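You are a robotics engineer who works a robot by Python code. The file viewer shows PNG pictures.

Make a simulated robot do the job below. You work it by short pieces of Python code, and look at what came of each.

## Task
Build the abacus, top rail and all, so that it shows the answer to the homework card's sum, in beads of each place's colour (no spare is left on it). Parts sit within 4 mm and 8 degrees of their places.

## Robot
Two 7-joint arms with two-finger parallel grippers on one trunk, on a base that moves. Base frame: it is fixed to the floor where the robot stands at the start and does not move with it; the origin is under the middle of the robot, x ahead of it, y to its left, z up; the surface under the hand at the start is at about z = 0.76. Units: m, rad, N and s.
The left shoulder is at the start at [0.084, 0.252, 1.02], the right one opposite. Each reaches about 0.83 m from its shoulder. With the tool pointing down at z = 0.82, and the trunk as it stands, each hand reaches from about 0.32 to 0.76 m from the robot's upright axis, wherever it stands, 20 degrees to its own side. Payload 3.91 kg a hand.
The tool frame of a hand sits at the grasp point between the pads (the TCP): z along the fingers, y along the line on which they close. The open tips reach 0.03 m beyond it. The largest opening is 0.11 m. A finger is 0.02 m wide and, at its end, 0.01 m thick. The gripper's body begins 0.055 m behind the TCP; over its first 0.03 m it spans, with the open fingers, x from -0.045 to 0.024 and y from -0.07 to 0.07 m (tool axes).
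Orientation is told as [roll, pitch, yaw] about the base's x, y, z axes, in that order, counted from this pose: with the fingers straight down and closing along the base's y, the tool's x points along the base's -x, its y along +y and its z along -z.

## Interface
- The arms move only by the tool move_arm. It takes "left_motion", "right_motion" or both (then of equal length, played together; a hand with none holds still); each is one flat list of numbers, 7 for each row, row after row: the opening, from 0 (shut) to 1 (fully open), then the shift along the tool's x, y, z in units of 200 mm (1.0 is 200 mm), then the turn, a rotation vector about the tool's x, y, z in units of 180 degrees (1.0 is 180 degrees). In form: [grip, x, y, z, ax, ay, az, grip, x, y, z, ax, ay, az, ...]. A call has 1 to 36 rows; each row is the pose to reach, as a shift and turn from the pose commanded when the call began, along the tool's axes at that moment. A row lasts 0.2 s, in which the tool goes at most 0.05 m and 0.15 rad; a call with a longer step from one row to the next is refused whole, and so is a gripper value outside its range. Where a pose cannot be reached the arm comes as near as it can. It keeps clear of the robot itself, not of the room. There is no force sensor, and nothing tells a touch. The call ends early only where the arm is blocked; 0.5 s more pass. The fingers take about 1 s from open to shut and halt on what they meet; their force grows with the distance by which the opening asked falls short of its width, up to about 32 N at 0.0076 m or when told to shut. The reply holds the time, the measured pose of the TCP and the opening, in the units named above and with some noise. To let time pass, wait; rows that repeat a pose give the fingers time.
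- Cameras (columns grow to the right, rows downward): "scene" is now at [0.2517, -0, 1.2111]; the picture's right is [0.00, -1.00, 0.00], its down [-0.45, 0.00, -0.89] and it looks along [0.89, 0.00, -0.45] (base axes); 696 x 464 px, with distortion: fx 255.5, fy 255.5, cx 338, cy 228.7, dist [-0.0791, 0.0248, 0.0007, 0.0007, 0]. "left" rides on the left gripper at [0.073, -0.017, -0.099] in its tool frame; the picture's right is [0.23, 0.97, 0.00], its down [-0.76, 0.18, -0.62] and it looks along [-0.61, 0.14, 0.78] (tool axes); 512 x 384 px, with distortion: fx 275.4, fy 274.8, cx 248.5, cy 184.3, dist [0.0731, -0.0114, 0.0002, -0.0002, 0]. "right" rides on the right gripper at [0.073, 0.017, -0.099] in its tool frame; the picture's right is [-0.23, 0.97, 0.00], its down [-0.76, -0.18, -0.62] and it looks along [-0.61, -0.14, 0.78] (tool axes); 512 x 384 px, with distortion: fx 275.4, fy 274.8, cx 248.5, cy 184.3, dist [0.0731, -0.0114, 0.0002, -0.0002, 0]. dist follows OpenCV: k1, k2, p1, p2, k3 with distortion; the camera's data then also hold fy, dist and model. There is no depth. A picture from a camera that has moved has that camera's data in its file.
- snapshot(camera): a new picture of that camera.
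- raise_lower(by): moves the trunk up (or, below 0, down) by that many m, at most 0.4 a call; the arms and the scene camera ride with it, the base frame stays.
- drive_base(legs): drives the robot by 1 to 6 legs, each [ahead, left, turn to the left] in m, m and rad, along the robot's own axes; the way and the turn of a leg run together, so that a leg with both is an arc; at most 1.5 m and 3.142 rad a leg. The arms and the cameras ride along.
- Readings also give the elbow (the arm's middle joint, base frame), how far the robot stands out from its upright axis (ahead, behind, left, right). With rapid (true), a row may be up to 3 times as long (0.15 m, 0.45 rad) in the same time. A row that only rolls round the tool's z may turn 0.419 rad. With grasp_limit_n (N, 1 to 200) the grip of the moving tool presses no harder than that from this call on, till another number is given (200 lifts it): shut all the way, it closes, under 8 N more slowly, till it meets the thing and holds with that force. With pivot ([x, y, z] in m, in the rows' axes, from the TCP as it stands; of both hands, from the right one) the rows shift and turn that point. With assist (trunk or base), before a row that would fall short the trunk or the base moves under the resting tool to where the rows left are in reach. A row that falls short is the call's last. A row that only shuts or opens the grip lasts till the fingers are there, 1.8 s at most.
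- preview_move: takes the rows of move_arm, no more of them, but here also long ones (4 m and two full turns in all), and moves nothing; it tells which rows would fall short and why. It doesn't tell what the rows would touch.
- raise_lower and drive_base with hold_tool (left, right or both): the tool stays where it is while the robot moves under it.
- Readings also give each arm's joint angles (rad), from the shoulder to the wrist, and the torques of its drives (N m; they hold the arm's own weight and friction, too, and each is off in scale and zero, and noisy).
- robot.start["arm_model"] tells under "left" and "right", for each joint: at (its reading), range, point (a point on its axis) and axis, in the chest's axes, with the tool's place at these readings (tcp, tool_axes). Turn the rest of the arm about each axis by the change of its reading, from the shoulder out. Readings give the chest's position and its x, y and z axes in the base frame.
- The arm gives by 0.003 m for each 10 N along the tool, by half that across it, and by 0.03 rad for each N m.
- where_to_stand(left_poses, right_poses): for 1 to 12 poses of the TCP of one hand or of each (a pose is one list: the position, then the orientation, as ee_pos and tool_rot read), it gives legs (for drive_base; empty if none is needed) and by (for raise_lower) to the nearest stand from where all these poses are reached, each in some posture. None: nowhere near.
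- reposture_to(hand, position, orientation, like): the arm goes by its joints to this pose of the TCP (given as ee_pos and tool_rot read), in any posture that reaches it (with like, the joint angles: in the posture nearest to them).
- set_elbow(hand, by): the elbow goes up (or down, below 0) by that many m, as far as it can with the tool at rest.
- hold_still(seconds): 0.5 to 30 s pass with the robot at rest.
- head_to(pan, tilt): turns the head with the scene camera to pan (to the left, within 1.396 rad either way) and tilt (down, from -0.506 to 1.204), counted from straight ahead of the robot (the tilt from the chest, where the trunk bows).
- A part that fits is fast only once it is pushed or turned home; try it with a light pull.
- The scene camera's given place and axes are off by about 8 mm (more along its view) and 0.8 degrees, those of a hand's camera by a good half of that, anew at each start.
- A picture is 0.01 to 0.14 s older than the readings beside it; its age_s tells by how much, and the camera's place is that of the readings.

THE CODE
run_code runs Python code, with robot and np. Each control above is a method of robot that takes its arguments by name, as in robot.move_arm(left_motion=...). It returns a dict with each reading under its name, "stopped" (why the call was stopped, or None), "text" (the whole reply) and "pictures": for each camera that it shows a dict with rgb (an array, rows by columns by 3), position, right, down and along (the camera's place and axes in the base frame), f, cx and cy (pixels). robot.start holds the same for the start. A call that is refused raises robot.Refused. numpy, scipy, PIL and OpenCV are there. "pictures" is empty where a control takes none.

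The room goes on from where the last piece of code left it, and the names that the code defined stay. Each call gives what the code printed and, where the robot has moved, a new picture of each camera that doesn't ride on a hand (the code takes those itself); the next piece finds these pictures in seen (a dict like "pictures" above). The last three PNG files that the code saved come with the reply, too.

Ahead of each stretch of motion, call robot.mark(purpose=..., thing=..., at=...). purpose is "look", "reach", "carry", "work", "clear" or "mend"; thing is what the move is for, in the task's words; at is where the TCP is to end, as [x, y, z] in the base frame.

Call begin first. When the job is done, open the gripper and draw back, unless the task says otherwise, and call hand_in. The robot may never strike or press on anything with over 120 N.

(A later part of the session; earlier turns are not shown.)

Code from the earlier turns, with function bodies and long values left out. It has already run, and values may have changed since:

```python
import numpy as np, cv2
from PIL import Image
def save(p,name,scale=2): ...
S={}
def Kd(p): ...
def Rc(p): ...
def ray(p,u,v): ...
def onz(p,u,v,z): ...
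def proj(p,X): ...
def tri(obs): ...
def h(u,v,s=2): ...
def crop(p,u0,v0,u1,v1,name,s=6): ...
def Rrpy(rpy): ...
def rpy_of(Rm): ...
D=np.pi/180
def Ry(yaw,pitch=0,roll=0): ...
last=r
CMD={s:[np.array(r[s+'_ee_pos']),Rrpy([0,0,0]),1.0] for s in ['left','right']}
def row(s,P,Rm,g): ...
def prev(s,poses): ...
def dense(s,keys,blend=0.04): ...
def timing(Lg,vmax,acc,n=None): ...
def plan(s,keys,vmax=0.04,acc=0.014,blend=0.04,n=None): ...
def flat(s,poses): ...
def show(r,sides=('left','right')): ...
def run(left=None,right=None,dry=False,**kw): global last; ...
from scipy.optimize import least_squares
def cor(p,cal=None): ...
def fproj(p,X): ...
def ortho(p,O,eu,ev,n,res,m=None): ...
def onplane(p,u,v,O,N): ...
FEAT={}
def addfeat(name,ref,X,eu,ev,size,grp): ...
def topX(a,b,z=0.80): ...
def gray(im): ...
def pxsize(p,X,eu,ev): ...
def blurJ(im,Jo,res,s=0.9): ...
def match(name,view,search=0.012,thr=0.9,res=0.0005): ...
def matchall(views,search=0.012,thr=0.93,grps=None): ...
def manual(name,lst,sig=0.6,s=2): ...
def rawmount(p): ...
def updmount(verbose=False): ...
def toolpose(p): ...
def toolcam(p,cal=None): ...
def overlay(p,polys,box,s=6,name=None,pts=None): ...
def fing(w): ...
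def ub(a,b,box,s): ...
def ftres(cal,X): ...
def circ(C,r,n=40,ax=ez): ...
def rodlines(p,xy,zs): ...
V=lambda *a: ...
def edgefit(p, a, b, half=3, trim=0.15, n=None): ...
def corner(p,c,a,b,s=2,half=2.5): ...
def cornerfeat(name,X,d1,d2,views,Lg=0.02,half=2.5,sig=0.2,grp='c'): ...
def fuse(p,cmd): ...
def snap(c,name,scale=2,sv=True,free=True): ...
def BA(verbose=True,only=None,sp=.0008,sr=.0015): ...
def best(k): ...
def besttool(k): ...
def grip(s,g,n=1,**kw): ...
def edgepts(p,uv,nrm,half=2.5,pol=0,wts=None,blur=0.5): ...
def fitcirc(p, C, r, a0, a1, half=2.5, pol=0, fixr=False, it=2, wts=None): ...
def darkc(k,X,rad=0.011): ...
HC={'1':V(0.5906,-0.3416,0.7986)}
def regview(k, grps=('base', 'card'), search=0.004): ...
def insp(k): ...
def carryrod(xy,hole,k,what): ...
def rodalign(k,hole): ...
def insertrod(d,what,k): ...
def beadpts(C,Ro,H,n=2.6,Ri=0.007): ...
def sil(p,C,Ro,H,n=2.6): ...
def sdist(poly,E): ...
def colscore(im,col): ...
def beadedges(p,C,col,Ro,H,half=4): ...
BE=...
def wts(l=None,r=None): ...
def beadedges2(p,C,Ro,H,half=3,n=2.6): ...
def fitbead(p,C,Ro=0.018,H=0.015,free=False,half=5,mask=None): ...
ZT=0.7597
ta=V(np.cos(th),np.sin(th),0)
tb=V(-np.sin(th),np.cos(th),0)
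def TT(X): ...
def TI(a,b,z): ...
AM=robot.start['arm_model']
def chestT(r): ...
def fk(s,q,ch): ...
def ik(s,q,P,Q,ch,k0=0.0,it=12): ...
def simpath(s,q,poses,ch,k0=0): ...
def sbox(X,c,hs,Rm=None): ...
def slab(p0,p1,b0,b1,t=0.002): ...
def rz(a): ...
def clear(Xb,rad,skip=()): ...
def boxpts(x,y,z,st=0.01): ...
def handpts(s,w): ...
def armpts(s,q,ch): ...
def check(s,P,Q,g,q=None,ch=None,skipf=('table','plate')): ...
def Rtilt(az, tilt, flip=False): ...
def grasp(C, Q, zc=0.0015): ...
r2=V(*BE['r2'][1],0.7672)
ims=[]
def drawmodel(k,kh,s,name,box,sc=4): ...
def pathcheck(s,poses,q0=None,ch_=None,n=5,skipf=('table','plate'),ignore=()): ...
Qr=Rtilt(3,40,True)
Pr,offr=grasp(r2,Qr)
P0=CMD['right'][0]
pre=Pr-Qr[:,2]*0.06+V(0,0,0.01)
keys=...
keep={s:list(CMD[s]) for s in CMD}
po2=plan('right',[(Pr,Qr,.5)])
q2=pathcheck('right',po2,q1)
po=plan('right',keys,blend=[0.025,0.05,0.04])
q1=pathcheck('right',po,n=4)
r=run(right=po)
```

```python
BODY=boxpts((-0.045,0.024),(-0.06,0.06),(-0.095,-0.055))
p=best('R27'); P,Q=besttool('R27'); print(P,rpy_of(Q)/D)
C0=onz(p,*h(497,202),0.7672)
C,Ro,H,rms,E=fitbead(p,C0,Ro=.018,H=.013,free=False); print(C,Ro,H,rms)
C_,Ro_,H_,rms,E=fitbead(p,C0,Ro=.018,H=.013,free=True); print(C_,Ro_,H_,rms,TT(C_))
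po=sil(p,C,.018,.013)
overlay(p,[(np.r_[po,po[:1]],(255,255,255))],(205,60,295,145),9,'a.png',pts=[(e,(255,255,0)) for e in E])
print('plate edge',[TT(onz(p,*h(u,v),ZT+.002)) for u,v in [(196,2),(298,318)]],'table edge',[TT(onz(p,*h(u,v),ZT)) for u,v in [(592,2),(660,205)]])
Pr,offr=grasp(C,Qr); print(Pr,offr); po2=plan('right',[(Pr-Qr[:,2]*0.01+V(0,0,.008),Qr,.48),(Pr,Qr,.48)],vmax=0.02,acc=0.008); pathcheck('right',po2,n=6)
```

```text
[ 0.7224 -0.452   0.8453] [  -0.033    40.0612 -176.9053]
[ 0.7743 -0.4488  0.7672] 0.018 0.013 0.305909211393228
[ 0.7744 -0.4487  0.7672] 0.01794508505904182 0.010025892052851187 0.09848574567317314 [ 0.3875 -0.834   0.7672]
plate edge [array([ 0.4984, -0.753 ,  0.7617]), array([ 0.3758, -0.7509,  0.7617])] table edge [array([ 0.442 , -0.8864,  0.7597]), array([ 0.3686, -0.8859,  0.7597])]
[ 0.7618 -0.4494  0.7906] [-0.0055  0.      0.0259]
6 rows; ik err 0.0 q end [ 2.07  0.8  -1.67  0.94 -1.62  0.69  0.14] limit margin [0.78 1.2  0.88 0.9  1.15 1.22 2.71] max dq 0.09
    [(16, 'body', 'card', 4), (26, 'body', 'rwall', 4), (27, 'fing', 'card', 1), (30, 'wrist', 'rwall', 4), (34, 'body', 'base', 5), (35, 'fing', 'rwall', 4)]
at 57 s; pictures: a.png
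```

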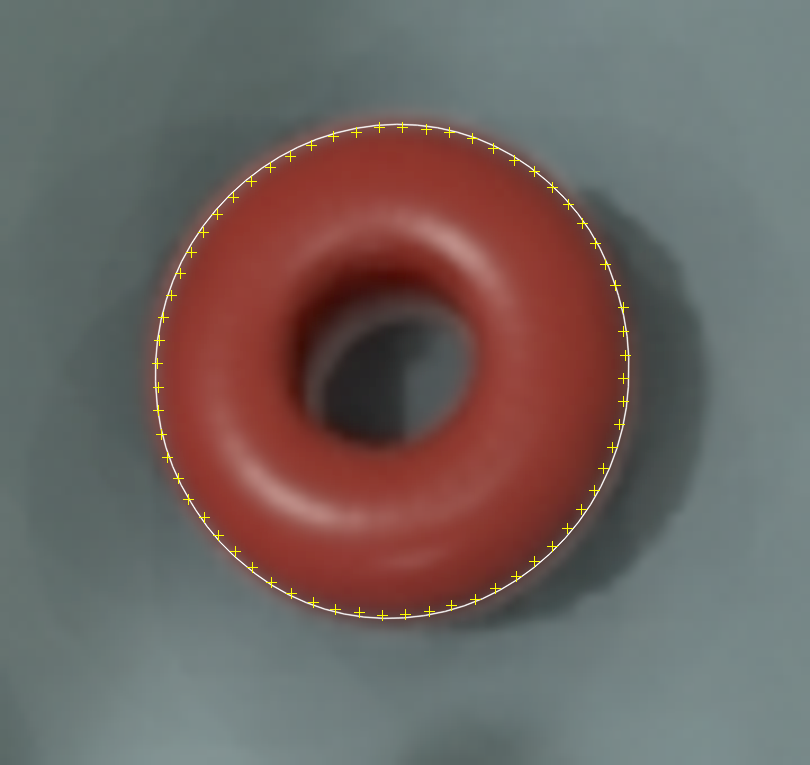

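```python
Pg=Pr+V(-0.0004,0.0005,0.0013)
robot.mark(purpose="reach",thing="red bead",at=Pg.tolist())
r=run(right=plan('right',[(Pg-Qr[:,2]*0.01+V(0,0,.008),Qr,.48),(Pg,Qr,.48)],vmax=0.02,acc=0.008))
p=snap('right','R28',sv=False); P,Q=besttool('R28'); p=best('R28')
C2,Ro_,H_,rms,E=fitbead(p,C,Ro=.018,H=.011,free=True); print(P,C2,Ro_,rms,'in tool',Q.T@(C2-P))
overlay(p,[(fproj(toolcam(S['R28']),f),(255,255,0)) for f in fing(r['right_grip_width'])],(150,60,340,230),5,'a.png');
```

```text
t 59.1 stopped None
right [ 0.761  -0.4489  0.7921] err mm [-0.4  0.   0.2] rot [   0.     40.05 -176.87] w 0.0532 q [2.063, 0.796, -1.655, 0.941, -1.628, 0.698, 0.14] tq [20.77, 2.25, 6.15, -0.36, -0.03, -0.83, -0.07]
right joints allow a turn about the tool's z of: [2.793, -3.142] | trunk travel left (down, up): [-0.28, 0.235] | robot x, y, heading: [0.0025, 0.0006, 0.003] | chest position: [0.0675, 0.0005, 1.0313]
Traceback (most recent call last):
  File "code46", line 6, in <module>
    C2,Ro_,H_,rms,E=fitbead(p,C,Ro=.018,H=.011,free=True); print(P,C2,Ro_,rms,'in tool',Q.T@(C2-P))
                    ~~~~~~~^^^^^^^^^^^^^^^^^^^^^^^^^^^^^^
  File "code35", line 15, in fitbead
    sol=least_squares(lambda x:sdist(sil(p,V(x[0],x[1],C[2]),x[2],x[3]),E),np.r_[C[:2],Ro,H],loss='soft_l1',f_scale=.3,x_scale=1e-3,diff_step=1e-5); Ro,H=sol.x[2:]
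  File "code35", line 15, in <lambda>
    sol=least_squares(lambda x:sdist(sil(p,V(x[0],x[1],C[2]),x[2],x[3]),E),np.r_[C[:2],Ro,H],loss='soft_l1',f_scale=.3,x_scale=1e-3,diff_step=1e-5); Ro,H=sol.x[2:]
                                     ~~~^^^^^^^^^^^^^^^^^^^^^^^^^^^^^^^
  File "code32", line 15, in sil
    uv=fproj(p,beadpts(C,Ro,H,n)); return uv[ConvexHull(uv).vertices]
                                             ~~~~~~~~~~^^^^
scipy.spatial._qhull.QhullError: QH6013 qhull input error: input is less than 2-dimensional since all points have the same x coordinate -1000

While executing:  | qhull i Qt
Options selected for Qhull 2020.2.r 2020/08/31:
  run-id 1203596989  incidence  Qtriangulate  _pre-merge  _zero-centrum
  _max-width 8.6e+12  Error-roundoff 0.0058  _one-merge 0.029
  _near-inside 0.14  Visible-distance 0.012  U-max-coplanar 0.012
  Width-outside 0.023  _wide-facet 0.069  _maxoutside 0.035
at 59 s; pictures: scene
```

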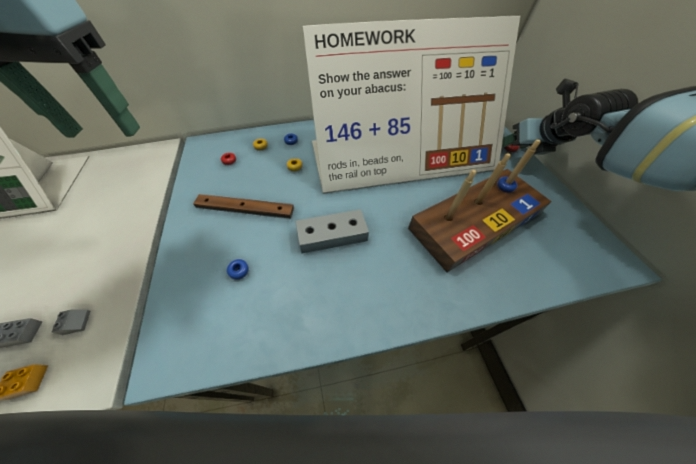

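```python
def fitbead(p,C,Ro=0.018,H=0.0115,free=False,half=5,mask=None):
    C=np.array(C,float)
    for it in range(3):
        E=beadedges2(p,C,Ro,H,half if it==0 else 2.5)
        if mask is not None: E=E[mask(E)]
        x0=np.r_[C[:2],Ro]*1e3
        sol=least_squares(lambda x:sdist(sil(p,V(x[0]/1e3,x[1]/1e3,C[2]),x[2]/1e3 if free else Ro,H),E),x0,loss='soft_l1',f_scale=.3,diff_step=1e-5,bounds=(x0-[8,8,3],x0+[8,8,3]))
        C[:2]=sol.x[:2]/1e3
        if free: Ro=sol.x[2]/1e3
    return C,Ro,H,np.median(np.abs(sol.fun)),E
C2,Ro_,H_,rms,E=fitbead(p,C,free=True); print(P,C2,Ro_,rms,'in tool',Q.T@(C2-P))
overlay(p,[(fproj(toolcam(S['R28']),f),(255,255,0)) for f in fing(r['right_grip_width'])],(150,60,340,230),5,'a.png',pts=[(e,(255,255,255)) for e in E]);
```

```text
[ 0.7614 -0.4491  0.7915] [ 0.7741 -0.4489  0.7672] 0.018116416159469934 0.20283781421190383 in tool [-0.0059  0.0005  0.0267]
at 59 s; pictures: a.png
```

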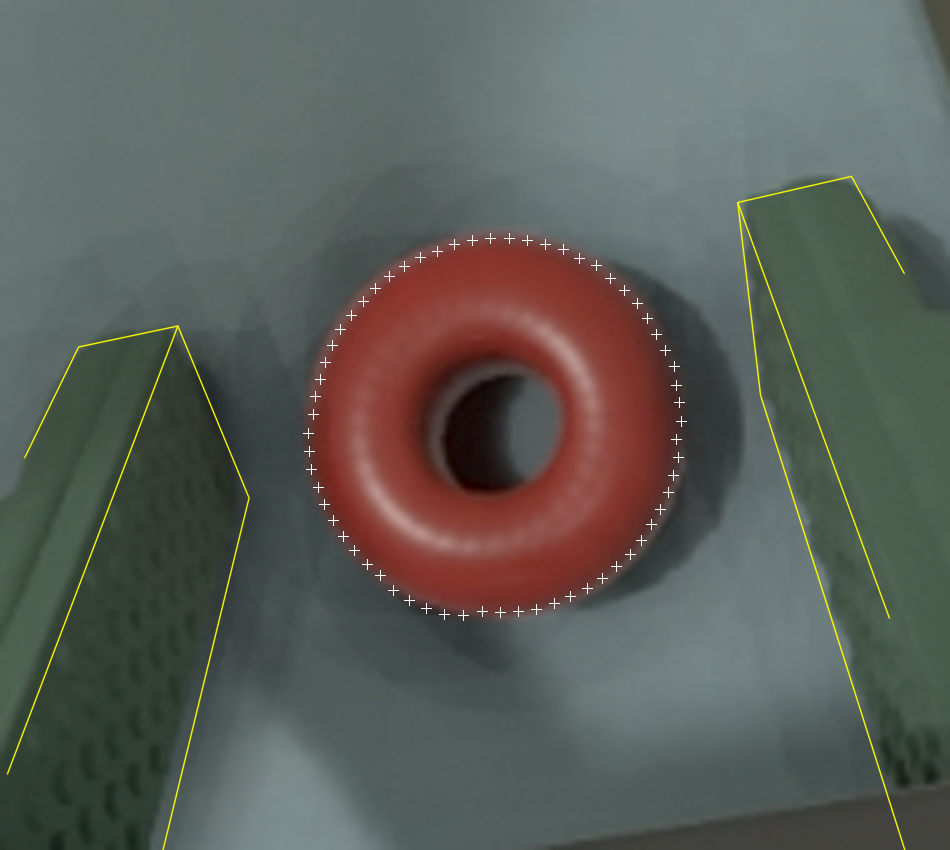

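```python
Qp=Rtilt(-5,40,True); offb=V(-0.0059,0,0.0267)
Ph=V(*HC['100'][:2],0.935)-Qp@offb+V(-0.0004,0.0004,0.001)
robot.mark(purpose="carry",thing="red bead",at=Ph.tolist())
r=grip('right',0.0,grasp_limit_n=15)
p=snap('right','R29',sv=False)
assert 0.033<r['right_grip_width']<0.0365
po=plan('right',[(Pg+V(-0.012,0,0.03),Qr,0),(V(0.70,-0.445,0.91),Qr,0),(V(0.655,-0.40,1.0),Qr,0),(Ph+V(0,0,.04),Qp,0),(Ph,Qp,0)],blend=[0.02,0.04,0.05,0.03])
pathcheck('right',[(a,b,0.32) for a,b,c in po],n=8)
for P_,Q_,g in po: 
    B_=P_+Q_@offb; print(np.round(B_,3),min(clear(B_[None],0.019,('table','plate')).items(),key=lambda x:x[1]))
Image.fromarray(np.hstack([overlay(S[k],[],(150,60,340,230),4) for k in ['R28','R29']])).save('a.png')
```

```text
t 60.6 stopped None
right [ 0.761  -0.4491  0.7921] err mm [-0.4 -0.2  0.2] rot [   0.     40.05 -176.87] w 0.0345 q [2.063, 0.796, -1.655, 0.941, -1.628, 0.698, 0.14] tq [20.57, 1.03, 6.07, -0.67, -0.04, -0.85, 0.0]
right joints allow a turn about the tool's z of: [2.793, -3.142] | trunk travel left (down, up): [-0.28, 0.235] | robot x, y, heading: [0.0025, 0.0006, 0.003] | chest position: [0.0675, 0.0005, 1.0313]
16 rows; ik err 0.0 q end [ 2.54  0.88 -1.66  2.32 -1.97  1.52  1.53] limit margin [0.37 1.22 0.89 0.19 0.89 0.46 1.47] max dq 0.15
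    [(17, 'body', 'card', 0), (26, 'fing', 'rod100', 15), (27, 'body', 'rwall', 0), (31, 'wrist', 'rwall', 0), (33, 'elbow', 'rwall', 7), (35, 'fing', 'card', 2), (36, 'body', 'base', 0), (39, 'fore', 'rwall', 7)]
[ 0.771 -0.448  0.774] ('rwall', 0.06302297288168247)
[ 0.764 -0.448  0.793] ('rwall', 0.06472507375050397)
[ 0.748 -0.447  0.823] ('card', 0.055088124187843035)
[ 0.728 -0.445  0.858] ('card', 0.053358436155099775)
[ 0.71  -0.439  0.892] ('card', 0.061033369517281444)
[ 0.693 -0.425  0.925] ('card', 0.07382051054855372)
[ 0.675 -0.406  0.955] ('card', 0.09270312400943077)
[ 0.653 -0.38   0.973] ('rod1', 0.07528307050292214)
[ 0.628 -0.349  0.976] ('rod1', 0.05642862153751578)
[ 0.604 -0.319  0.976] ('rod1', 0.051604485375803796)
[ 0.579 -0.288  0.976] ('rod10', 0.05371763328405782)
[ 0.555 -0.257  0.976] ('rod10', 0.04857303774930791)
[ 0.53  -0.226  0.976] ('rod100', 0.052975335931979284)
[ 0.512 -0.203  0.963] ('rod100', 0.03428378365584829)
[ 0.512 -0.202  0.943] ('rod100', 0.013871891528405598)
[ 0.512 -0.202  0.936] ('rod100', 0.007004999609436052)
at 61 s; pictures: scene, a.png
```

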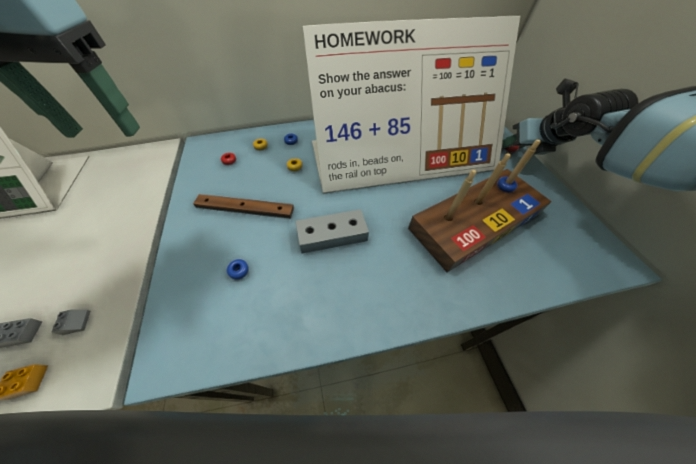

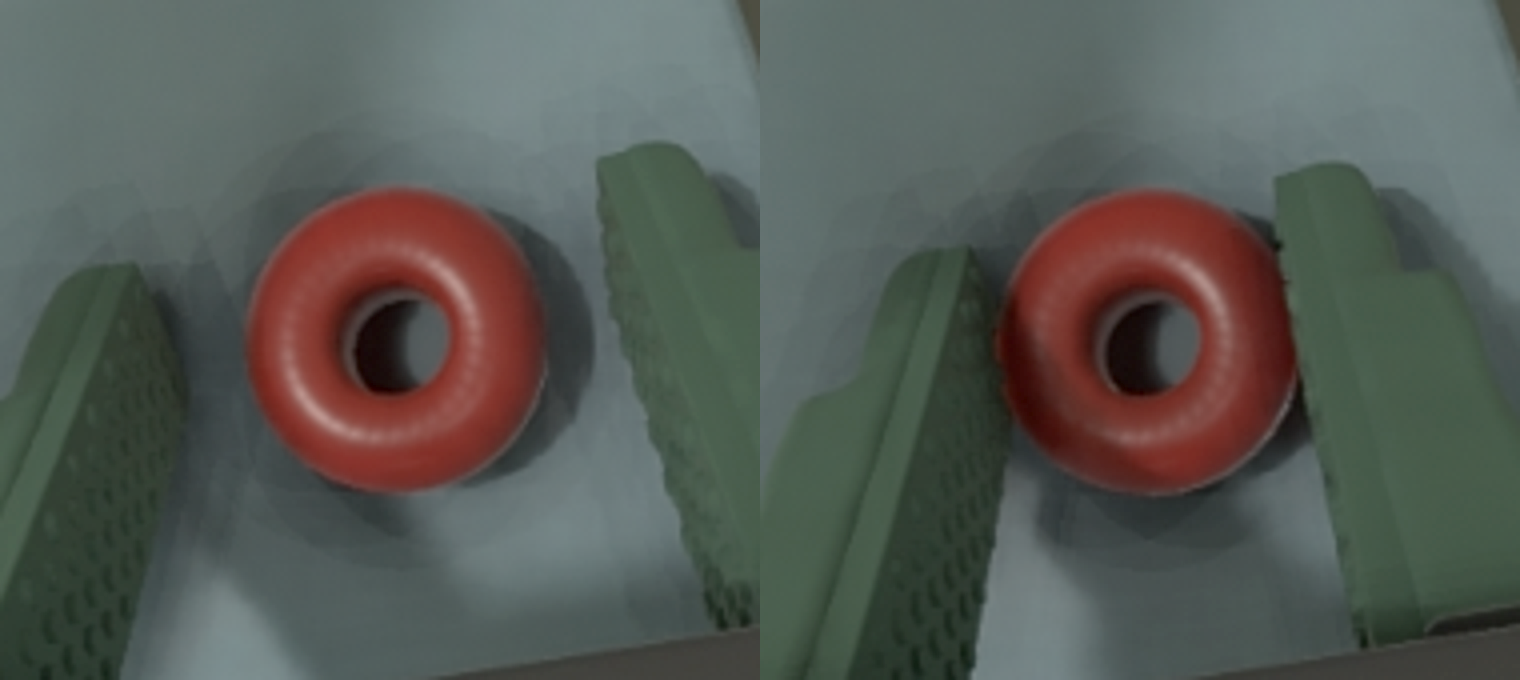

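```python
r=run(right=po)
p=snap('right','R30'); snap('scene','s12',sv=False)
regview('R30'); p=best('R30'); P,Q=besttool('R30')
C,Ro,H,rms,E=fitbead(p,P+Q@offb); print(C,rms,Q.T@(C-P),'to axis',np.round((HC['100']-C)*1e3,1)); po_=sil(p,C,Ro,H)
zs=[(.9095,.0025),(.8915,.006)]
overlay(p,[(np.r_[po_,po_[:1]],(255,255,255))]+[(a,(0,255,0)) for a,b in rodlines(p,HC['100'],zs)],(190,90,305,200),8,'b.png');
```

```text
t 64.2 stopped None
right [ 0.4994 -0.2007  0.9584] err mm [ 0.5  0.1 -1.8] rot [ -0.06  40.05 174.98] w 0.0345 q [2.548, 0.881, -1.665, 2.321, -1.967, 1.52, 1.538] tq [13.37, -3.41, 6.58, -1.7, -0.78, -0.01, -0.01]
right joints allow a turn about the tool's z of: [1.571, -4.538] | trunk travel left (down, up): [-0.28, 0.235] | robot x, y, heading: [0.0025, 0.0006, 0.003] | chest position: [0.0672, 0.0004, 1.0294]
R30 n 12 off [0.5 1.4 0.2] [-0.04 -0.01  0.09] rms 1.37
[ 0.5107 -0.2015  0.9344] 0.30168435051425035 [-0.0058 -0.0004  0.0268] to axis [   1.2   -0.9 -135.8]
at 64 s; pictures: scene, R30.png, b.png
```

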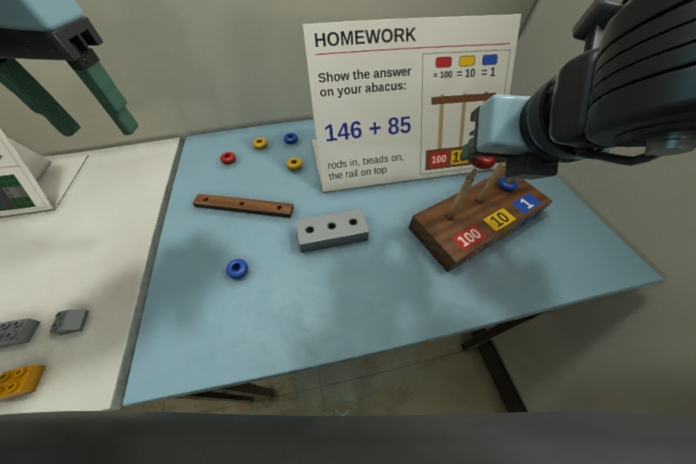

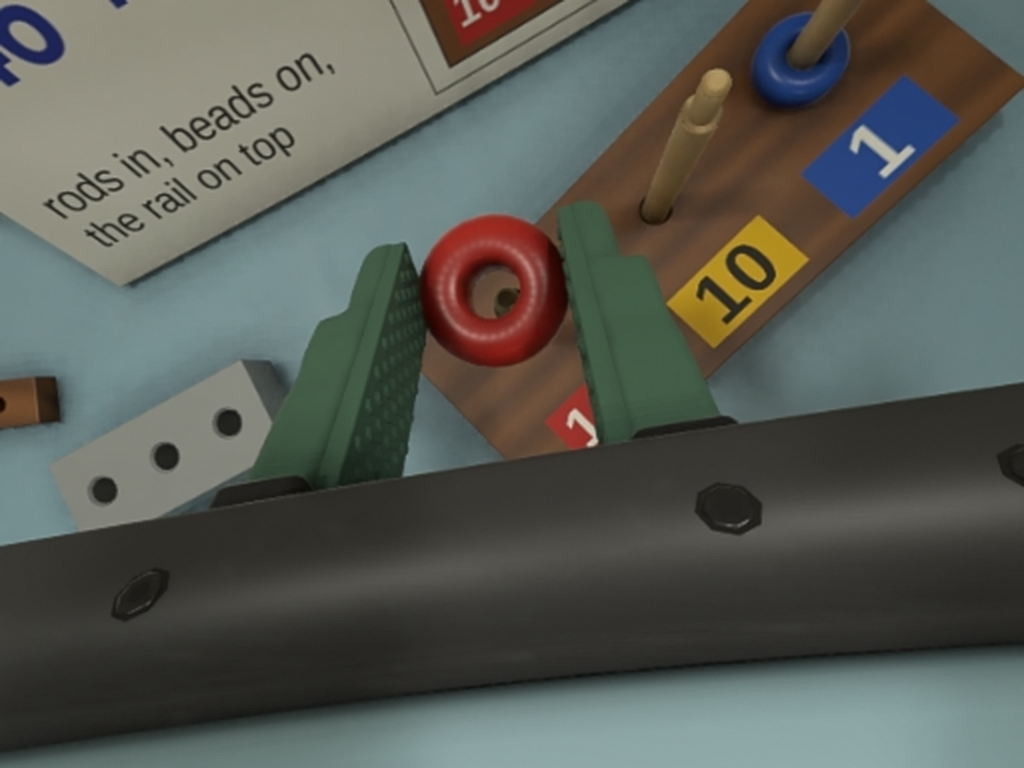

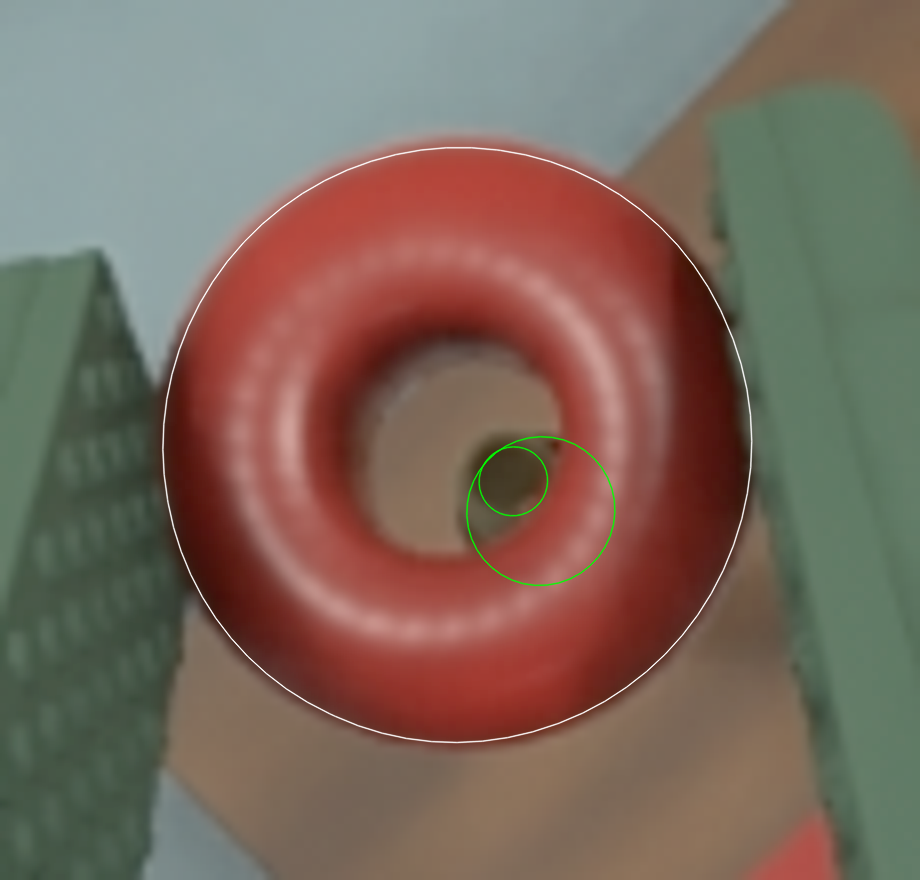

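```python
P0=CMD['right'][0]; T=P0+V(0.0011,-0.0007,-0.125)
po=plan('right',[(V(T[0],T[1],P0[2]-0.012),Qp,0),(T,Qp,0)],vmax=0.016,acc=0.008,blend=0.006)
pathcheck('right',[(a,b,0.32) for a,b,c in po],n=6)
robot.mark(purpose="carry",thing="red bead",at=T.tolist())
r=run(right=po)
p=snap('right','R31'); snap('scene','s13',sv=False); crop(S['s13'],400,110,570,280,'a.png',6)
```

```text
10 rows; ik err 0.0 q end [ 2.3   0.87 -1.85  2.35 -2.35  1.42  1.68] limit margin [0.42 1.27 0.72 0.16 0.51 0.49 1.32] max dq 0.05
    [(7, 'fing', 'base', 9), (11, 'fing', 'rod100', 2), (23, 'body', 'rod100', 7), (38, 'cam', 'rod100', 9), (43, 'fing', 'rod10', 2), (50, 'body', 'base', 9)]
t 66.7 stopped None
right [ 0.5002 -0.2017  0.8333] err mm [ 0.2 -0.2 -1.9] rot [ -0.06  40.05 175.04] w 0.0345 q [2.292, 0.873, -1.848, 2.351, -2.36, 1.422, 1.684] tq [13.47, -2.01, 6.11, 0.08, -0.85, 0.09, -0.05]
right joints allow a turn about the tool's z of: [2.094, -5.061] | trunk travel left (down, up): [-0.28, 0.235] | robot x, y, heading: [0.0025, 0.0006, 0.003] | chest position: [0.0678, -0.0004, 1.0302]
at 67 s; pictures: scene, R31.png, a.png
```

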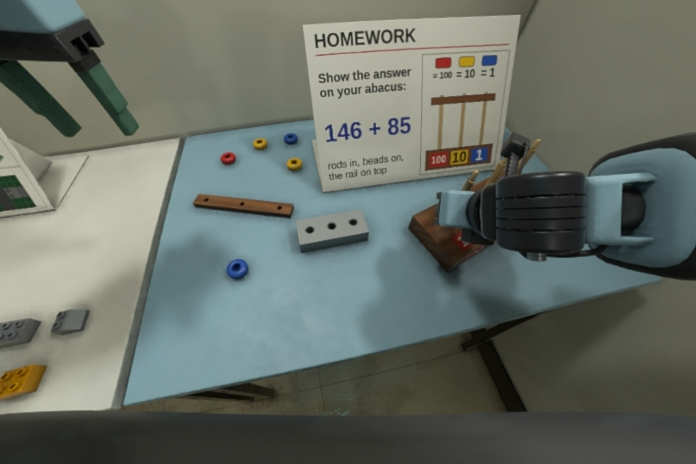

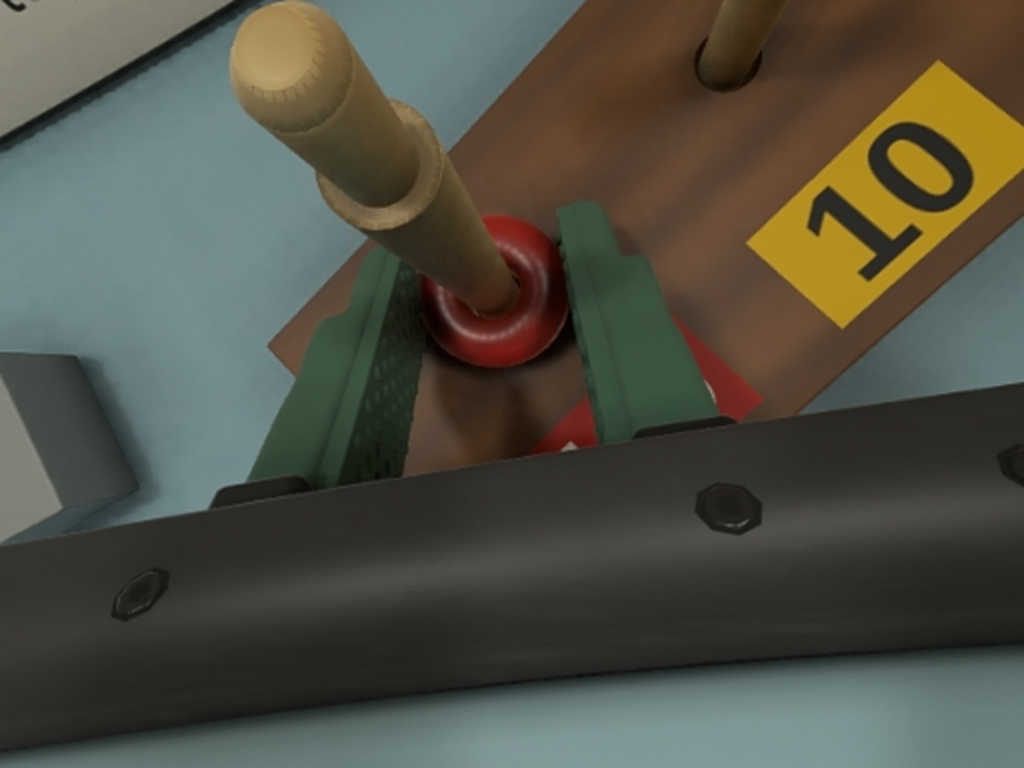

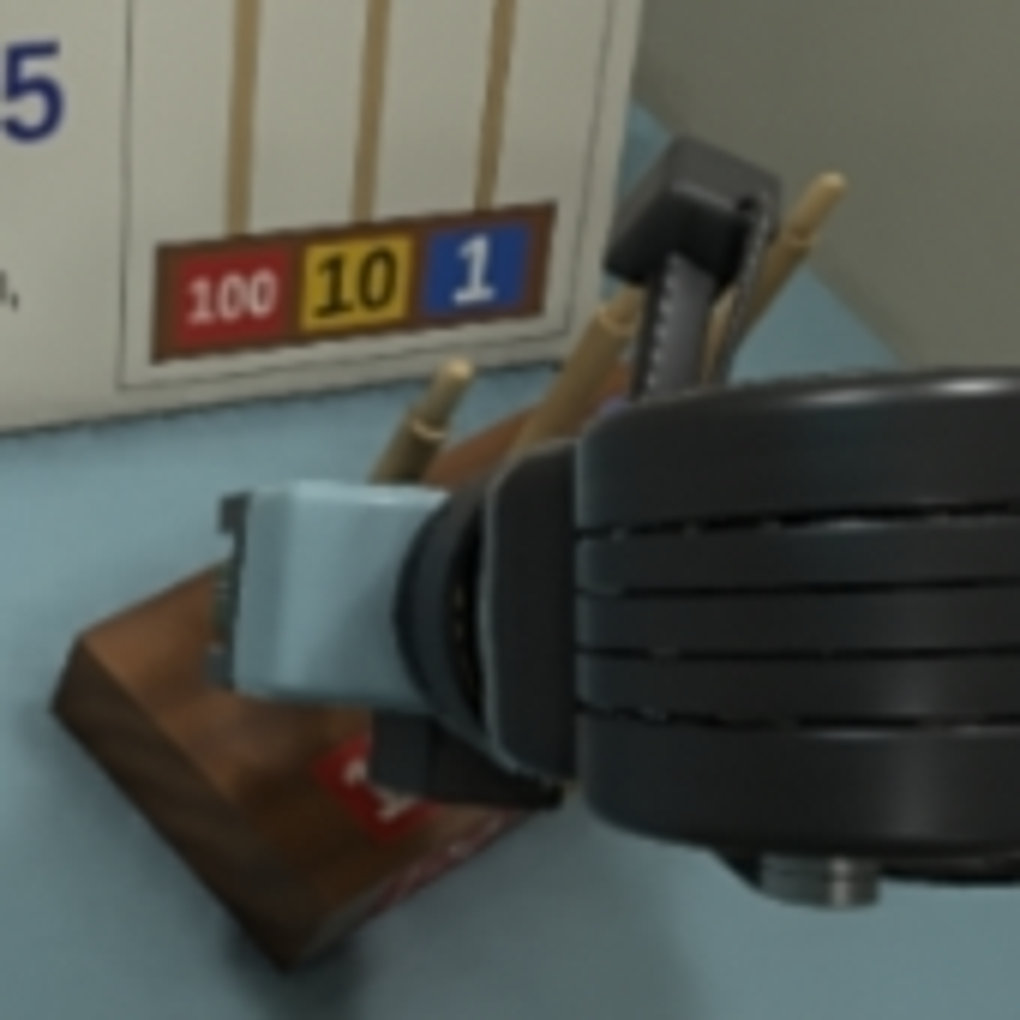

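```python
print(wts(l=[[0.551,-0.272,0.95,0,0,2.08]]),'|',wts(l=[[0.551,-0.272,0.95,0,0,2.08],[0.4,-0.4,0.95,0,0,2.0]]),'|',wts(l=[[0.55,-0.2,0.95,0,0,0]]),'|',wts(l=[[0.3,-0.3,0.95,0,0,0]]))
s4=best('s4'); print('floor seen down to',[np.round(onz(s4,*h(u,822),0)[:2],3) for u in (400,550,676,800,950)])
P0=CMD['right'][0]; Ppark=V(0.43,-0.205,0.90)
po=plan('right',[(P0-Qp[:,2]*0.04,Qp,.5),(Ppark,Qp,.5)]); qp=pathcheck('right',[(a,b,.5) for a,b,c in po])
ch=chestT(last)
def swivel(s,q,P,Q,ch,dz):
    q=np.array(q); z0=fk(s,q,ch)[2][3][2]
    for i in range(200):
        p,Rm,pts,axs=fk(s,q,ch); J=np.vstack([np.cross(axs,p-pts).T,axs.T]); n=np.linalg.svd(J)[2][-1]
        d=fk(s,q+n*1e-3,ch)[2][3][2]-pts[3][2]; need=z0+dz-pts[3][2]
        if abs(need)<0.002: break
        q,e=ik(s,q+n*0.02*np.sign(d*need),P,Q,ch)
    return q
def chB(x,y,th,ch0): Rm=rz(th*D); return Rm@ch0[0]+V(x,y,0),Rm@ch0[1]
for dz in [0,-0.12,-0.18,-0.22]:
    q=swivel('right',qp,Ppark,Qp,ch,dz); el=fk('right',q,ch)[2][3]; w=[]
    for f_ in np.linspace(0,1,9):
        c=chB(0,-0.035*f_,-33*f_,ch); P,Q,_,_=fk('right',q,c); w+=check('right',P,Q,.5,q,c)[:3]
    w.sort(); seen_=set(); w=[x for x in w if not (x[1:] in seen_ or seen_.add(x[1:]))]
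    print(dz,np.round(q,2),el,np.hypot(*el[:2]),w[:4])
```

```text
legs: [[0.075, -0.225, 0.0]] by: 0.0 | legs: [[0.075, -0.3, 0.0]] by: 0.0 | legs: [[0.075, -0.15, 0.0]] by: 0.0 | legs: [[0.0, 0.0, -0.524]] by: 0.0
floor seen down to [array([0.202, 0.533]), array([0.209, 0.243]), array([0.211, 0.003]), array([ 0.209, -0.232]), array([ 0.203, -0.52 ])]
6 rows; ik err 0.0788 q end [ 2.45  0.94 -1.73  2.51 -2.12  1.59  1.76] limit margin [0.52 1.27 0.73 0.   0.52 0.42 1.25] max dq 0.07
    [(11, 'fing', 'base', 0), (21, 'fing', 'rod100', 0), (26, 'body', 'rod100', 0), (38, 'fing', 'rod10', 0), (43, 'cam', 'rod100', 0)]
0 [ 2.45  0.94 -1.73  2.51 -2.12  1.59  1.76] [ 0.2988 -0.5026  1.0738] 0.5846825089888865 [(-1, 'elbow', 'rwall'), (5, 'fore', 'rwall'), (5, 'upper', 'rwall'), (22, 'fing', 'rod100')]
-0.12 [ 1.84  0.87 -1.1   2.51 -2.24  1.92  1.53] [ 0.31   -0.4902  0.9546] 0.5799792184781974 [(2, 'elbow', 'rwall'), (8, 'fore', 'rwall'), (8, 'upper', 'rwall'), (27, 'fing', 'rod100')]
-0.18 [ 1.7   0.81 -0.95  2.51 -2.29  2.01  1.45] [ 0.3109 -0.4778  0.9216] 0.5700515364241493 [(12, 'elbow', 'rwall'), (18, 'fore', 'rwall'), (18, 'upper', 'rwall'), (29, 'fing', 'rod100')]
-0.22 [ 1.7   0.81 -0.95  2.51 -2.29  2.01  1.45] [ 0.3109 -0.4778  0.9216] 0.5700515364241493 [(12, 'elbow', 'rwall'), (18, 'fore', 'rwall'), (18, 'upper', 'rwall'), (29, 'fing', 'rod100')]
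at 67 s; pictures: scene
```

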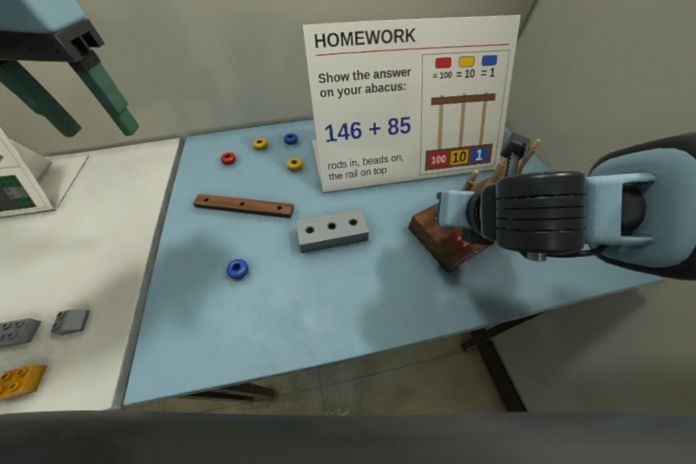

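```python
def turncheck(s,q,x,y,th,g=.5):
    w=[]
    for f_ in np.linspace(0,1,11):
        c=chB(x*f_,y*f_,th*f_,ch); P,Q,_,_=fk(s,q,c); w+=check(s,P,Q,g,q,c)[:4]
    w.sort(); sn=set(); return [x for x in w if not (x[1:] in sn or sn.add(x[1:]))][:5]
for Ppark,Qk in [(V(0.445,-0.13,0.90),Qp),(V(0.44,-0.17,0.90),Rtilt(-25,40,True)),(V(0.43,-0.15,0.89),Rtilt(-30,30,True)),(V(0.42,-0.12,0.88),Rtilt(-30,25,True))]:
    po=plan('right',[(P0-Qp[:,2]*0.05,Qp,.5),(Ppark,Qk,.5)]); qp=pathcheck('right',[(a,b,.5) for a,b,c in po]); run(right=po,dry=True)
    el=fk('right',qp,ch)[2][3]; print(el,np.hypot(*el[:2]),turncheck('right',qp,0,0,-32))
print('left',turncheck('left',last['left_joint angles'],0,0,-32))
# left hand poses from the turned stand
TH=-32; cB=chB(0,0,TH,ch)
def toR(P,Q,th=TH): return rz(-th*D)@P,rz(-th*D)@Q
y3=TI(0.573,-0.396,0.7672); print(y3)
qL=last['left_joint angles']
for tilt in [35,45,55]:
    for az in [-30,-40,-50,-60]:
        Q=Rtilt(az,tilt,True); P,off=grasp(y3,Q); Pm=P+V(-0.06,0.12,0.08)
        q=np.array(qL); q[6]=0.9
        for t in np.linspace(0,1,8): q,e=ik('left',q,V(0.6,0.1,0.95)*(1-t)+t*Pm,Q,cB,it=30)
        for t in np.linspace(0,1,5): q,e=ik('left',q,Pm*(1-t)+t*P,Q,cB,it=30)
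        print(tilt,az,round(e,4),np.round(q,2),check('left',P,Q,.48,q,cB)[:4])
```

```text
6 rows; ik err 0.0 q end [ 2.42  0.62 -1.69  2.45 -2.09  1.67  1.9 ] limit margin [0.55 1.03 0.73 0.05 0.53 0.34 1.1 ] max dq 0.11
    [(12, 'fing', 'base', 0), (19, 'fing', 'rod100', 2), (27, 'body', 'rod100', 0), (39, 'fing', 'rod10', 0), (44, 'cam', 'rod100', 0)]
PREVIEW: every row is in reach
[ 0.3642 -0.423   1.0834] 0.5581594922617794 [(48, 'elbow', 'rwall'), (48, 'fing', 'rod100'), (54, 'fore', 'rwall'), (54, 'upper', 'rwall'), (72, 'fing', 'base')]
7 rows; ik err 0.0 q end [ 2.41  0.62 -1.69  2.43 -2.    1.86  2.17] limit margin [0.56 1.03 0.73 0.05 0.52 0.14 0.83] max dq 0.16
    [(12, 'fing', 'base', 0), (21, 'fing', 'rod100', 0), (27, 'body', 'rod100', 0), (38, 'fing', 'rod10', 0), (44, 'cam', 'rod100', 0)]
PREVIEW: every row is in reach
[ 0.3648 -0.423   1.0808] 0.5585420474944742 [(43, 'fing', 'rod100'), (48, 'elbow', 'rwall'), (54, 'fore', 'rwall'), (54, 'upper', 'rwall'), (72, 'fing', 'base')]
8 rows; ik err 0.0 q end [ 2.38  0.58 -1.64  2.34 -1.82  1.82  2.24] limit margin [0.58 0.98 0.73 0.06 0.52 0.19 0.76] max dq 0.14
    [(12, 'fing', 'base', 0), (21, 'fing', 'rod100', 0), (27, 'body', 'rod100', 0), (38, 'fing', 'rod10', 0), (44, 'cam', 'rod100', 0)]
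PREVIEW: every row is in reach
[ 0.3733 -0.4092  1.0776] 0.553945798272602 [(53, 'elbow', 'rwall'), (58, 'fing', 'rod100'), (59, 'fore', 'rwall'), (59, 'upper', 'rwall'), (60, 'fing', 'base')]
8 rows; ik err 0.0 q end [ 2.35  0.5  -1.62  2.29 -1.76  1.79  2.28] limit margin [0.59 0.9  0.73 0.06 0.52 0.22 0.72] max dq 0.15
    [(12, 'fing', 'base', 0), (21, 'fing', 'rod100', 0), (27, 'body', 'rod100', 0), (39, 'fing', 'rod10', 0), (44, 'cam', 'rod100', 0)]
PREVIEW: every row is in reach
[ 0.386  -0.3859  1.0713] 0.545806424902939 [(51, 'fing', 'base'), (61, 'elbow', 'rwall'), (67, 'fore', 'rwall'), (67, 'upper', 'rwall'), (76, 'fing', 'rod100')]
left [(106, 'fing', 'card'), (113, 'body', 'card'), (128, 'fing', 'strut'), (152, 'body', 'strut'), (169, 'flange', 'card')]
[0.8664 0.018  0.7672]
35 -30 0.0 [ 2.1   0.94 -1.68  1.15 -1.73  0.81  0.33] [(-14, 'wrist', 'card'), (14, 'body', 'strut'), (16, 'fing', 'fwall'), (21, 'cam', 'fwall')]
35 -40 0.0 [ 2.08  0.94 -1.65  1.08 -1.55  0.8  -0.  ] [(-1, 'wrist', 'card'), (14, 'fing', 'fwall'), (18, 'cam', 'fwall'), (19, 'body', 'fwall')]
35 -50 0.0 [ 2.06  0.93 -1.61  0.99 -1.36  0.84 -0.34] [(10, 'body', 'fwall'), (10, 'fing', 'fwall'), (16, 'cam', 'fwall'), (16, 'wrist', 'card')]
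35 -60 0.0 [ 2.04  0.88 -1.57  0.85 -1.2   0.93 -0.67] [(2, 'body', 'fwall'), (7, 'fing', 'fwall'), (13, 'cam', 'fwall'), (28, 'fing', 'strut')]
45 -30 0.0 [ 2.09  1.02 -1.74  1.29 -1.93  0.6   0.54] [(-11, 'wrist', 'card'), (13, 'body', 'strut'), (17, 'fing', 'fwall'), (20, 'fing', 'strut')]
45 -40 0.0 [ 2.08  1.03 -1.72  1.22 -1.61  0.55  0.09] [(8, 'wrist', 'card'), (14, 'fing', 'fwall'), (22, 'fing', 'strut'), (24, 'body', 'strut')]
45 -50 0.0 [ 2.05  1.02 -1.68  1.11 -1.26  0.59 -0.39] [(12, 'fing', 'fwall'), (16, 'body', 'fwall'), (23, 'fing', 'strut'), (28, 'cam', 'fwall')]
45 -60 0.0 [ 2.02  0.97 -1.63  0.96 -0.99  0.72 -0.79] [(6, 'body', 'fwall'), (8, 'fing', 'fwall'), (21, 'cam', 'fwall'), (28, 'fing', 'strut')]
55 -30 0.0 [ 2.05  1.08 -1.77  1.39 -2.32  0.43  0.9 ] [(8, 'wrist', 'card'), (14, 'body', 'strut'), (16, 'fing', 'strut'), (18, 'body', 'plate')]
55 -40 0.0 [ 2.06  1.09 -1.79  1.31 -1.77  0.3   0.27] [(16, 'fing', 'fwall'), (18, 'body', 'plate'), (19, 'fing', 'strut'), (21, 'body', 'table')]
55 -50 0.0 [ 2.03  1.08 -1.74  1.19 -1.03  0.35 -0.59] [(14, 'fing', 'fwall'), (18, 'body', 'plate'), (21, 'body', 'table'), (22, 'body', 'fwall')]
55 -60 0.0 [ 2.01  1.03 -1.72  1.02 -0.63  0.55 -1.08] [(10, 'body', 'fwall'), (10, 'fing', 'fwall'), (18, 'body', 'plate'), (21, 'body', 'table')]
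at 67 s; pictures: scene
```

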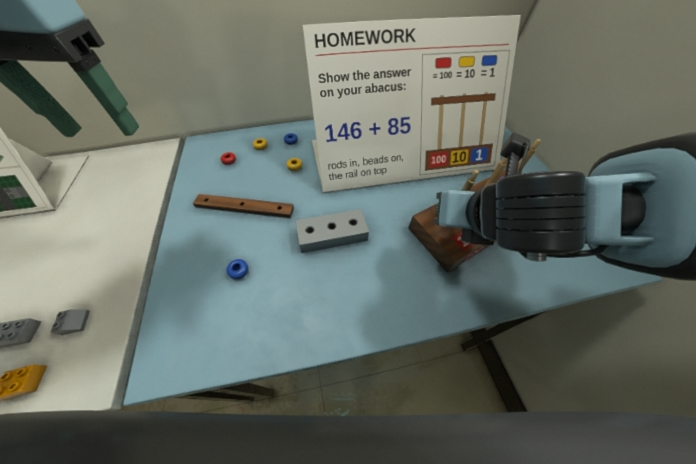

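```python
Ppark,Qk=V(0.43,-0.15,0.895),Rtilt(-25,32,True)
robot.mark(purpose="clear",thing="red bead",at=Ppark.tolist())
r=grip('right',0.5)
snap('right','R32',sv=False)
po=plan('right',[(P0-Qp[:,2]*0.05,Qp,.5),(Ppark,Qk,.5)]); r=run(right=po)
snap('right','R33'); snap('scene','s14',sv=False)
print(r['right_elbow'],np.hypot(*r['right_elbow'][:2]),turncheck('right',np.array(r['right_joint angles']),0,0,-32))
```

```text
t 67.2 stopped None
right [ 0.5003 -0.2018  0.8332] err mm [ 0.3 -0.3 -2. ] rot [  0.06  40.05 175.04] w 0.0553 q [2.292, 0.873, -1.848, 2.351, -2.361, 1.422, 1.684] tq [13.84, -0.93, 6.64, -0.14, -0.77, 0.16, -0.04]
right joints allow a turn about the tool's z of: [2.094, -5.061] | trunk travel left (down, up): [-0.28, 0.235] | robot x, y, heading: [0.0025, 0.0006, 0.003] | chest position: [0.0678, -0.0004, 1.0302]
t 69.2 stopped None
right [ 0.4299 -0.1503  0.892 ] err mm [-0.1 -0.3 -3. ] rot [  0.06  32.31 155.04] w 0.0553 q [2.459, 0.586, -1.728, 2.381, -1.859, 1.738, 2.197] tq [14.22, -0.36, 5.72, -1.33, -0.48, 0.54, 0.04]
right joints allow a turn about the tool's z of: [0.873, -5.236] | trunk travel left (down, up): [-0.28, 0.235] | robot x, y, heading: [0.0024, 0.0006, 0.003] | chest position: [0.0667, -0.0002, 1.033]
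[0.3663, -0.4077, 1.1013] 0.548083004662615 [(55, 'elbow', 'rwall'), (59, 'fing', 'rod100'), (60, 'fing', 'base'), (61, 'fore', 'rwall'), (61, 'upper', 'rwall')]
at 69 s; pictures: scene, R33.png
```

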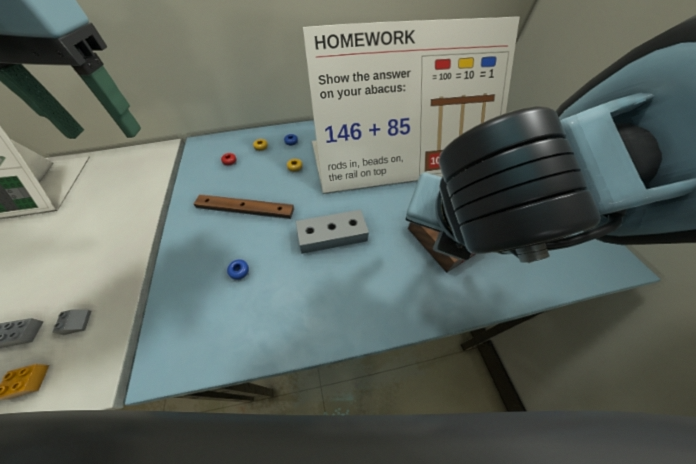

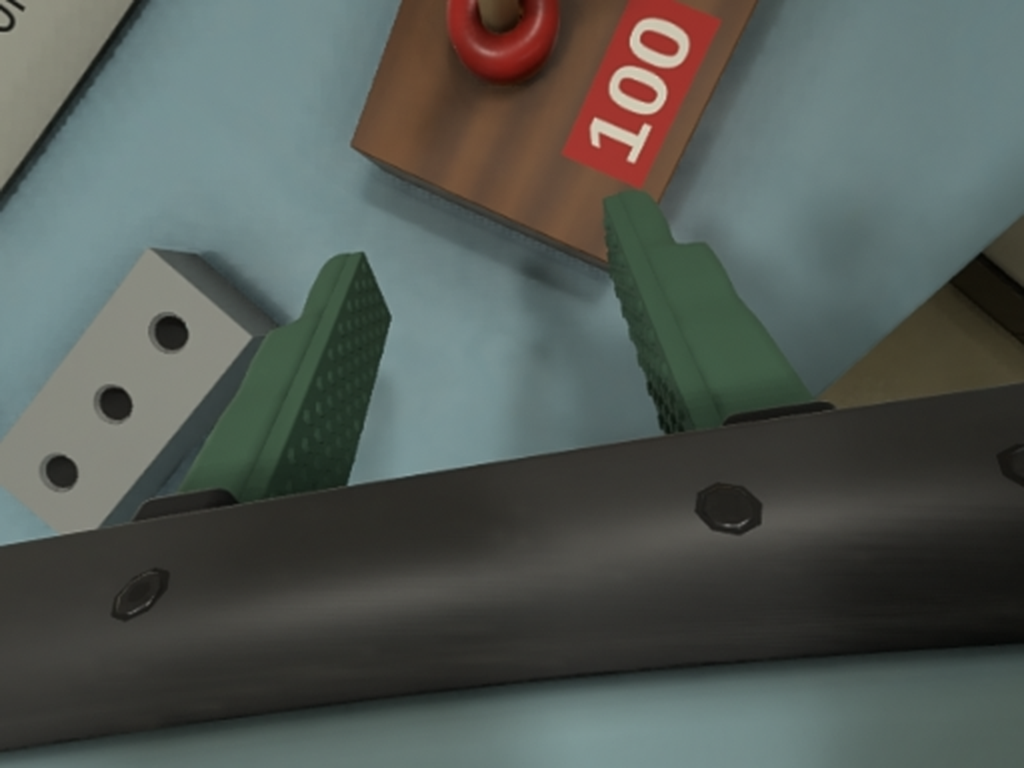

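```python
TH=-31
def prevB(poses): return prev('left',[toR(np.array(P,float),Q,TH) for P,Q in poses])
r1=V(*BE['r1'][1],0.7672); y1=V(*BE['y1'][1],0.7672); y2=V(*BE['y2'][1],0.7672)
def hv(k,z): return V(*HC[k][:2],z)
print(prevB([(r1+V(0,0,.1),Ry(70)),(r1+V(0,0,.025),Ry(70)),(V(.6,.1,.98),Ry(90)),(hv('100',.98),Ry(119)),(hv('100',.86),Ry(119)),(hv('100',.98),Ry(119)),(hv('10',.98),Ry(119)),(hv('10',.91),Ry(119))]))
Qy=Rtilt(-48,45,True); Py,offy=grasp(y3,Qy); Q2=Rtilt(-30,40,True)
print(prevB([(V(.6,.1,.98),Ry(100)),(grasp(y1,Q2)[0]+V(0,0,.1),Q2),(grasp(y1,Q2)[0],Q2),(V(.55,.05,.98),Q2),(hv('10',.98),Q2),(hv('10',.83),Q2),(hv('10',.98),Q2),(V(.6,.15,.98),Q2),(Py+V(-.06,.12,.08),Qy),(Py,Qy)]))
rc=FEAT['railM']['X']
print(prevB([(V(.6,.1,.98),Ry(100)),(rc+V(0,0,.12),Ry(82)),(rc+V(0,0,.02),Ry(82)),(rc+V(0,0,.2),Ry(82)),(hv('10',.97),Ry(119))]))
```

```text
every row is in reach
left hand would fall short: row 2, 3, 4, 5, 6, 7, 8, 9 (row 2: joint 1, 7 at its end (1 is at the shoulder); short by 0.054 m and 2.269 rad; another posture of the arm reaches the last pose; with assist the robot looks for a place from which the rows are in reach)
every row is in reach
at 69 s; pictures: scene
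```

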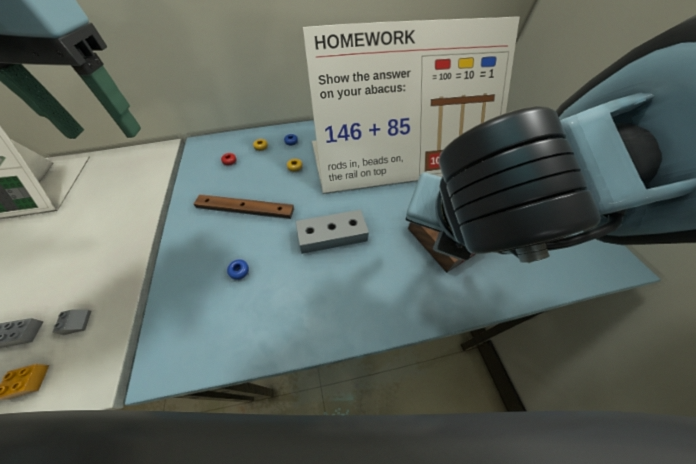

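```python
def flat(s,poses):
    m=[];pv=np.zeros(3)
    for P,Rm,g in poses:
        x=row(s,P,Rm,g); v=np.array(x[4:]); n=np.linalg.norm(v)
        if n>1e-6:
            v2=v-2*v/n
            if np.linalg.norm(v2-pv)<np.linalg.norm(v-pv): v=v2
        pv=v; m+=x[:4]+list(v)
    return [float(x) for x in m]
def prev(s,poses): return robot.preview_move(**{s+'_motion':flat(s,[(P,Q,CMD[s][2]) for P,Q in poses])})['text']
print(prevB([(V(.6,.1,.98),Ry(100)),(grasp(y1,Q2)[0]+V(0,0,.1),Q2),(grasp(y1,Q2)[0],Q2),(V(.55,.05,.98),Q2),(hv('10',.98),Q2),(hv('10',.83),Q2),(hv('10',.98),Q2),(V(.6,.15,.98),Q2),(Py+V(-.06,.12,.08),Qy),(Py,Qy)]))
print(prevB([(V(.6,.1,.98),Ry(100)),(hv('10',.98),Qy),(hv('10',.86),Qy)]))
```

```text
every row is in reach
every row is in reach
at 69 s; pictures: scene
```

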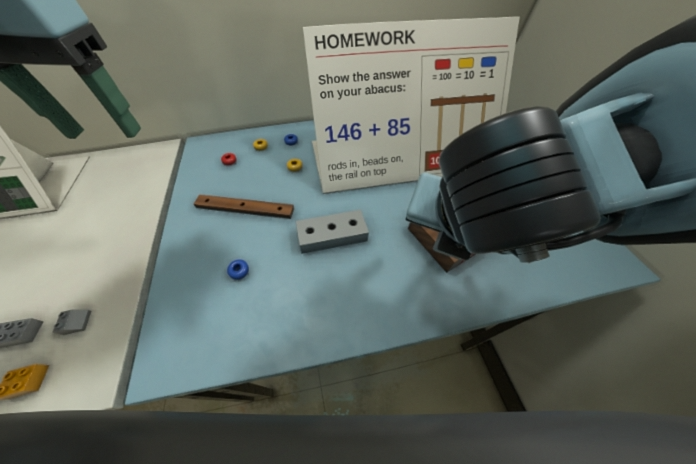

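```python
robot.mark(purpose="reach",thing="red and yellow beads on the left",at=(rz(TH*D)@CMD['left'][0]).tolist())
r=robot.drive_base(legs=[[0.0,0.0,TH*D]]); last=r; print(r['text'])
for c,k in [('scene','s15'),('left','L2'),('right','R34')]:
    p=snap(c,k,free=False,sv=(c!='right'))
print(S['s15']['position'],S['s15']['right'],np.degrees(np.arctan2(S['s15']['right'][0],-S['s15']['right'][1])))
for s in CMD: print(s,rz(TH*D)@CMD[s][0],toolpose(S['L2' if s=='left' else 'R34'])[0])
```

```text
t: 71.2
left_ee_pos: [0.5797, -0.0085, 1.0193]
left_tool_rot: [0.001, -0.004, -0.544]
left_grip_width: 0.0661
left_joint angles: [2.531, 0.911, -1.48, 1.745, -1.285, 1.892, -2.255]
left_joint torques: [13.45, -3.34, 8.14, -0.87, -0.08, -0.05, -0.14]
left_elbow: [0.5087, 0.2737, 1.1021]
right_ee_pos: [0.2904, -0.3501, 0.8935]
right_tool_rot: [0.002, 0.56, 2.164]
right_grip_width: 0.0553
right_joint angles: [2.459, 0.586, -1.724, 2.379, -1.852, 1.738, 2.194]
right_joint torques: [14.77, -1.42, 6.15, -1.34, -0.44, 0.56, 0.05]
right_elbow: [0.1032, -0.543, 1.099]
trunk travel left (down, up): [-0.282, 0.233]
robot x, y, heading: [-0.001, -0.0029, -0.539]
stands out: [0.552, 0.318, 0.567, 0.477]
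chest position: [0.0573, -0.0358, 1.0341]
chest axes: [[0.7061, -0.4237, -0.5673], [0.5145, 0.8575, -0.0002], [0.4865, -0.2918, 0.8235]]
head pan, tilt: [0.0, 0.951]
[ 0.1963 -0.1175  1.1683] [-0.5144 -0.8575  0.0002] -30.958843247273013
left [ 0.5779 -0.0089  1.02  ] [ 0.5794 -0.0086  1.0189]
right [ 0.2913 -0.35    0.895 ] [ 0.2912 -0.3499  0.8931]
at 71 s; pictures: scene, s15.png, L2.png
```

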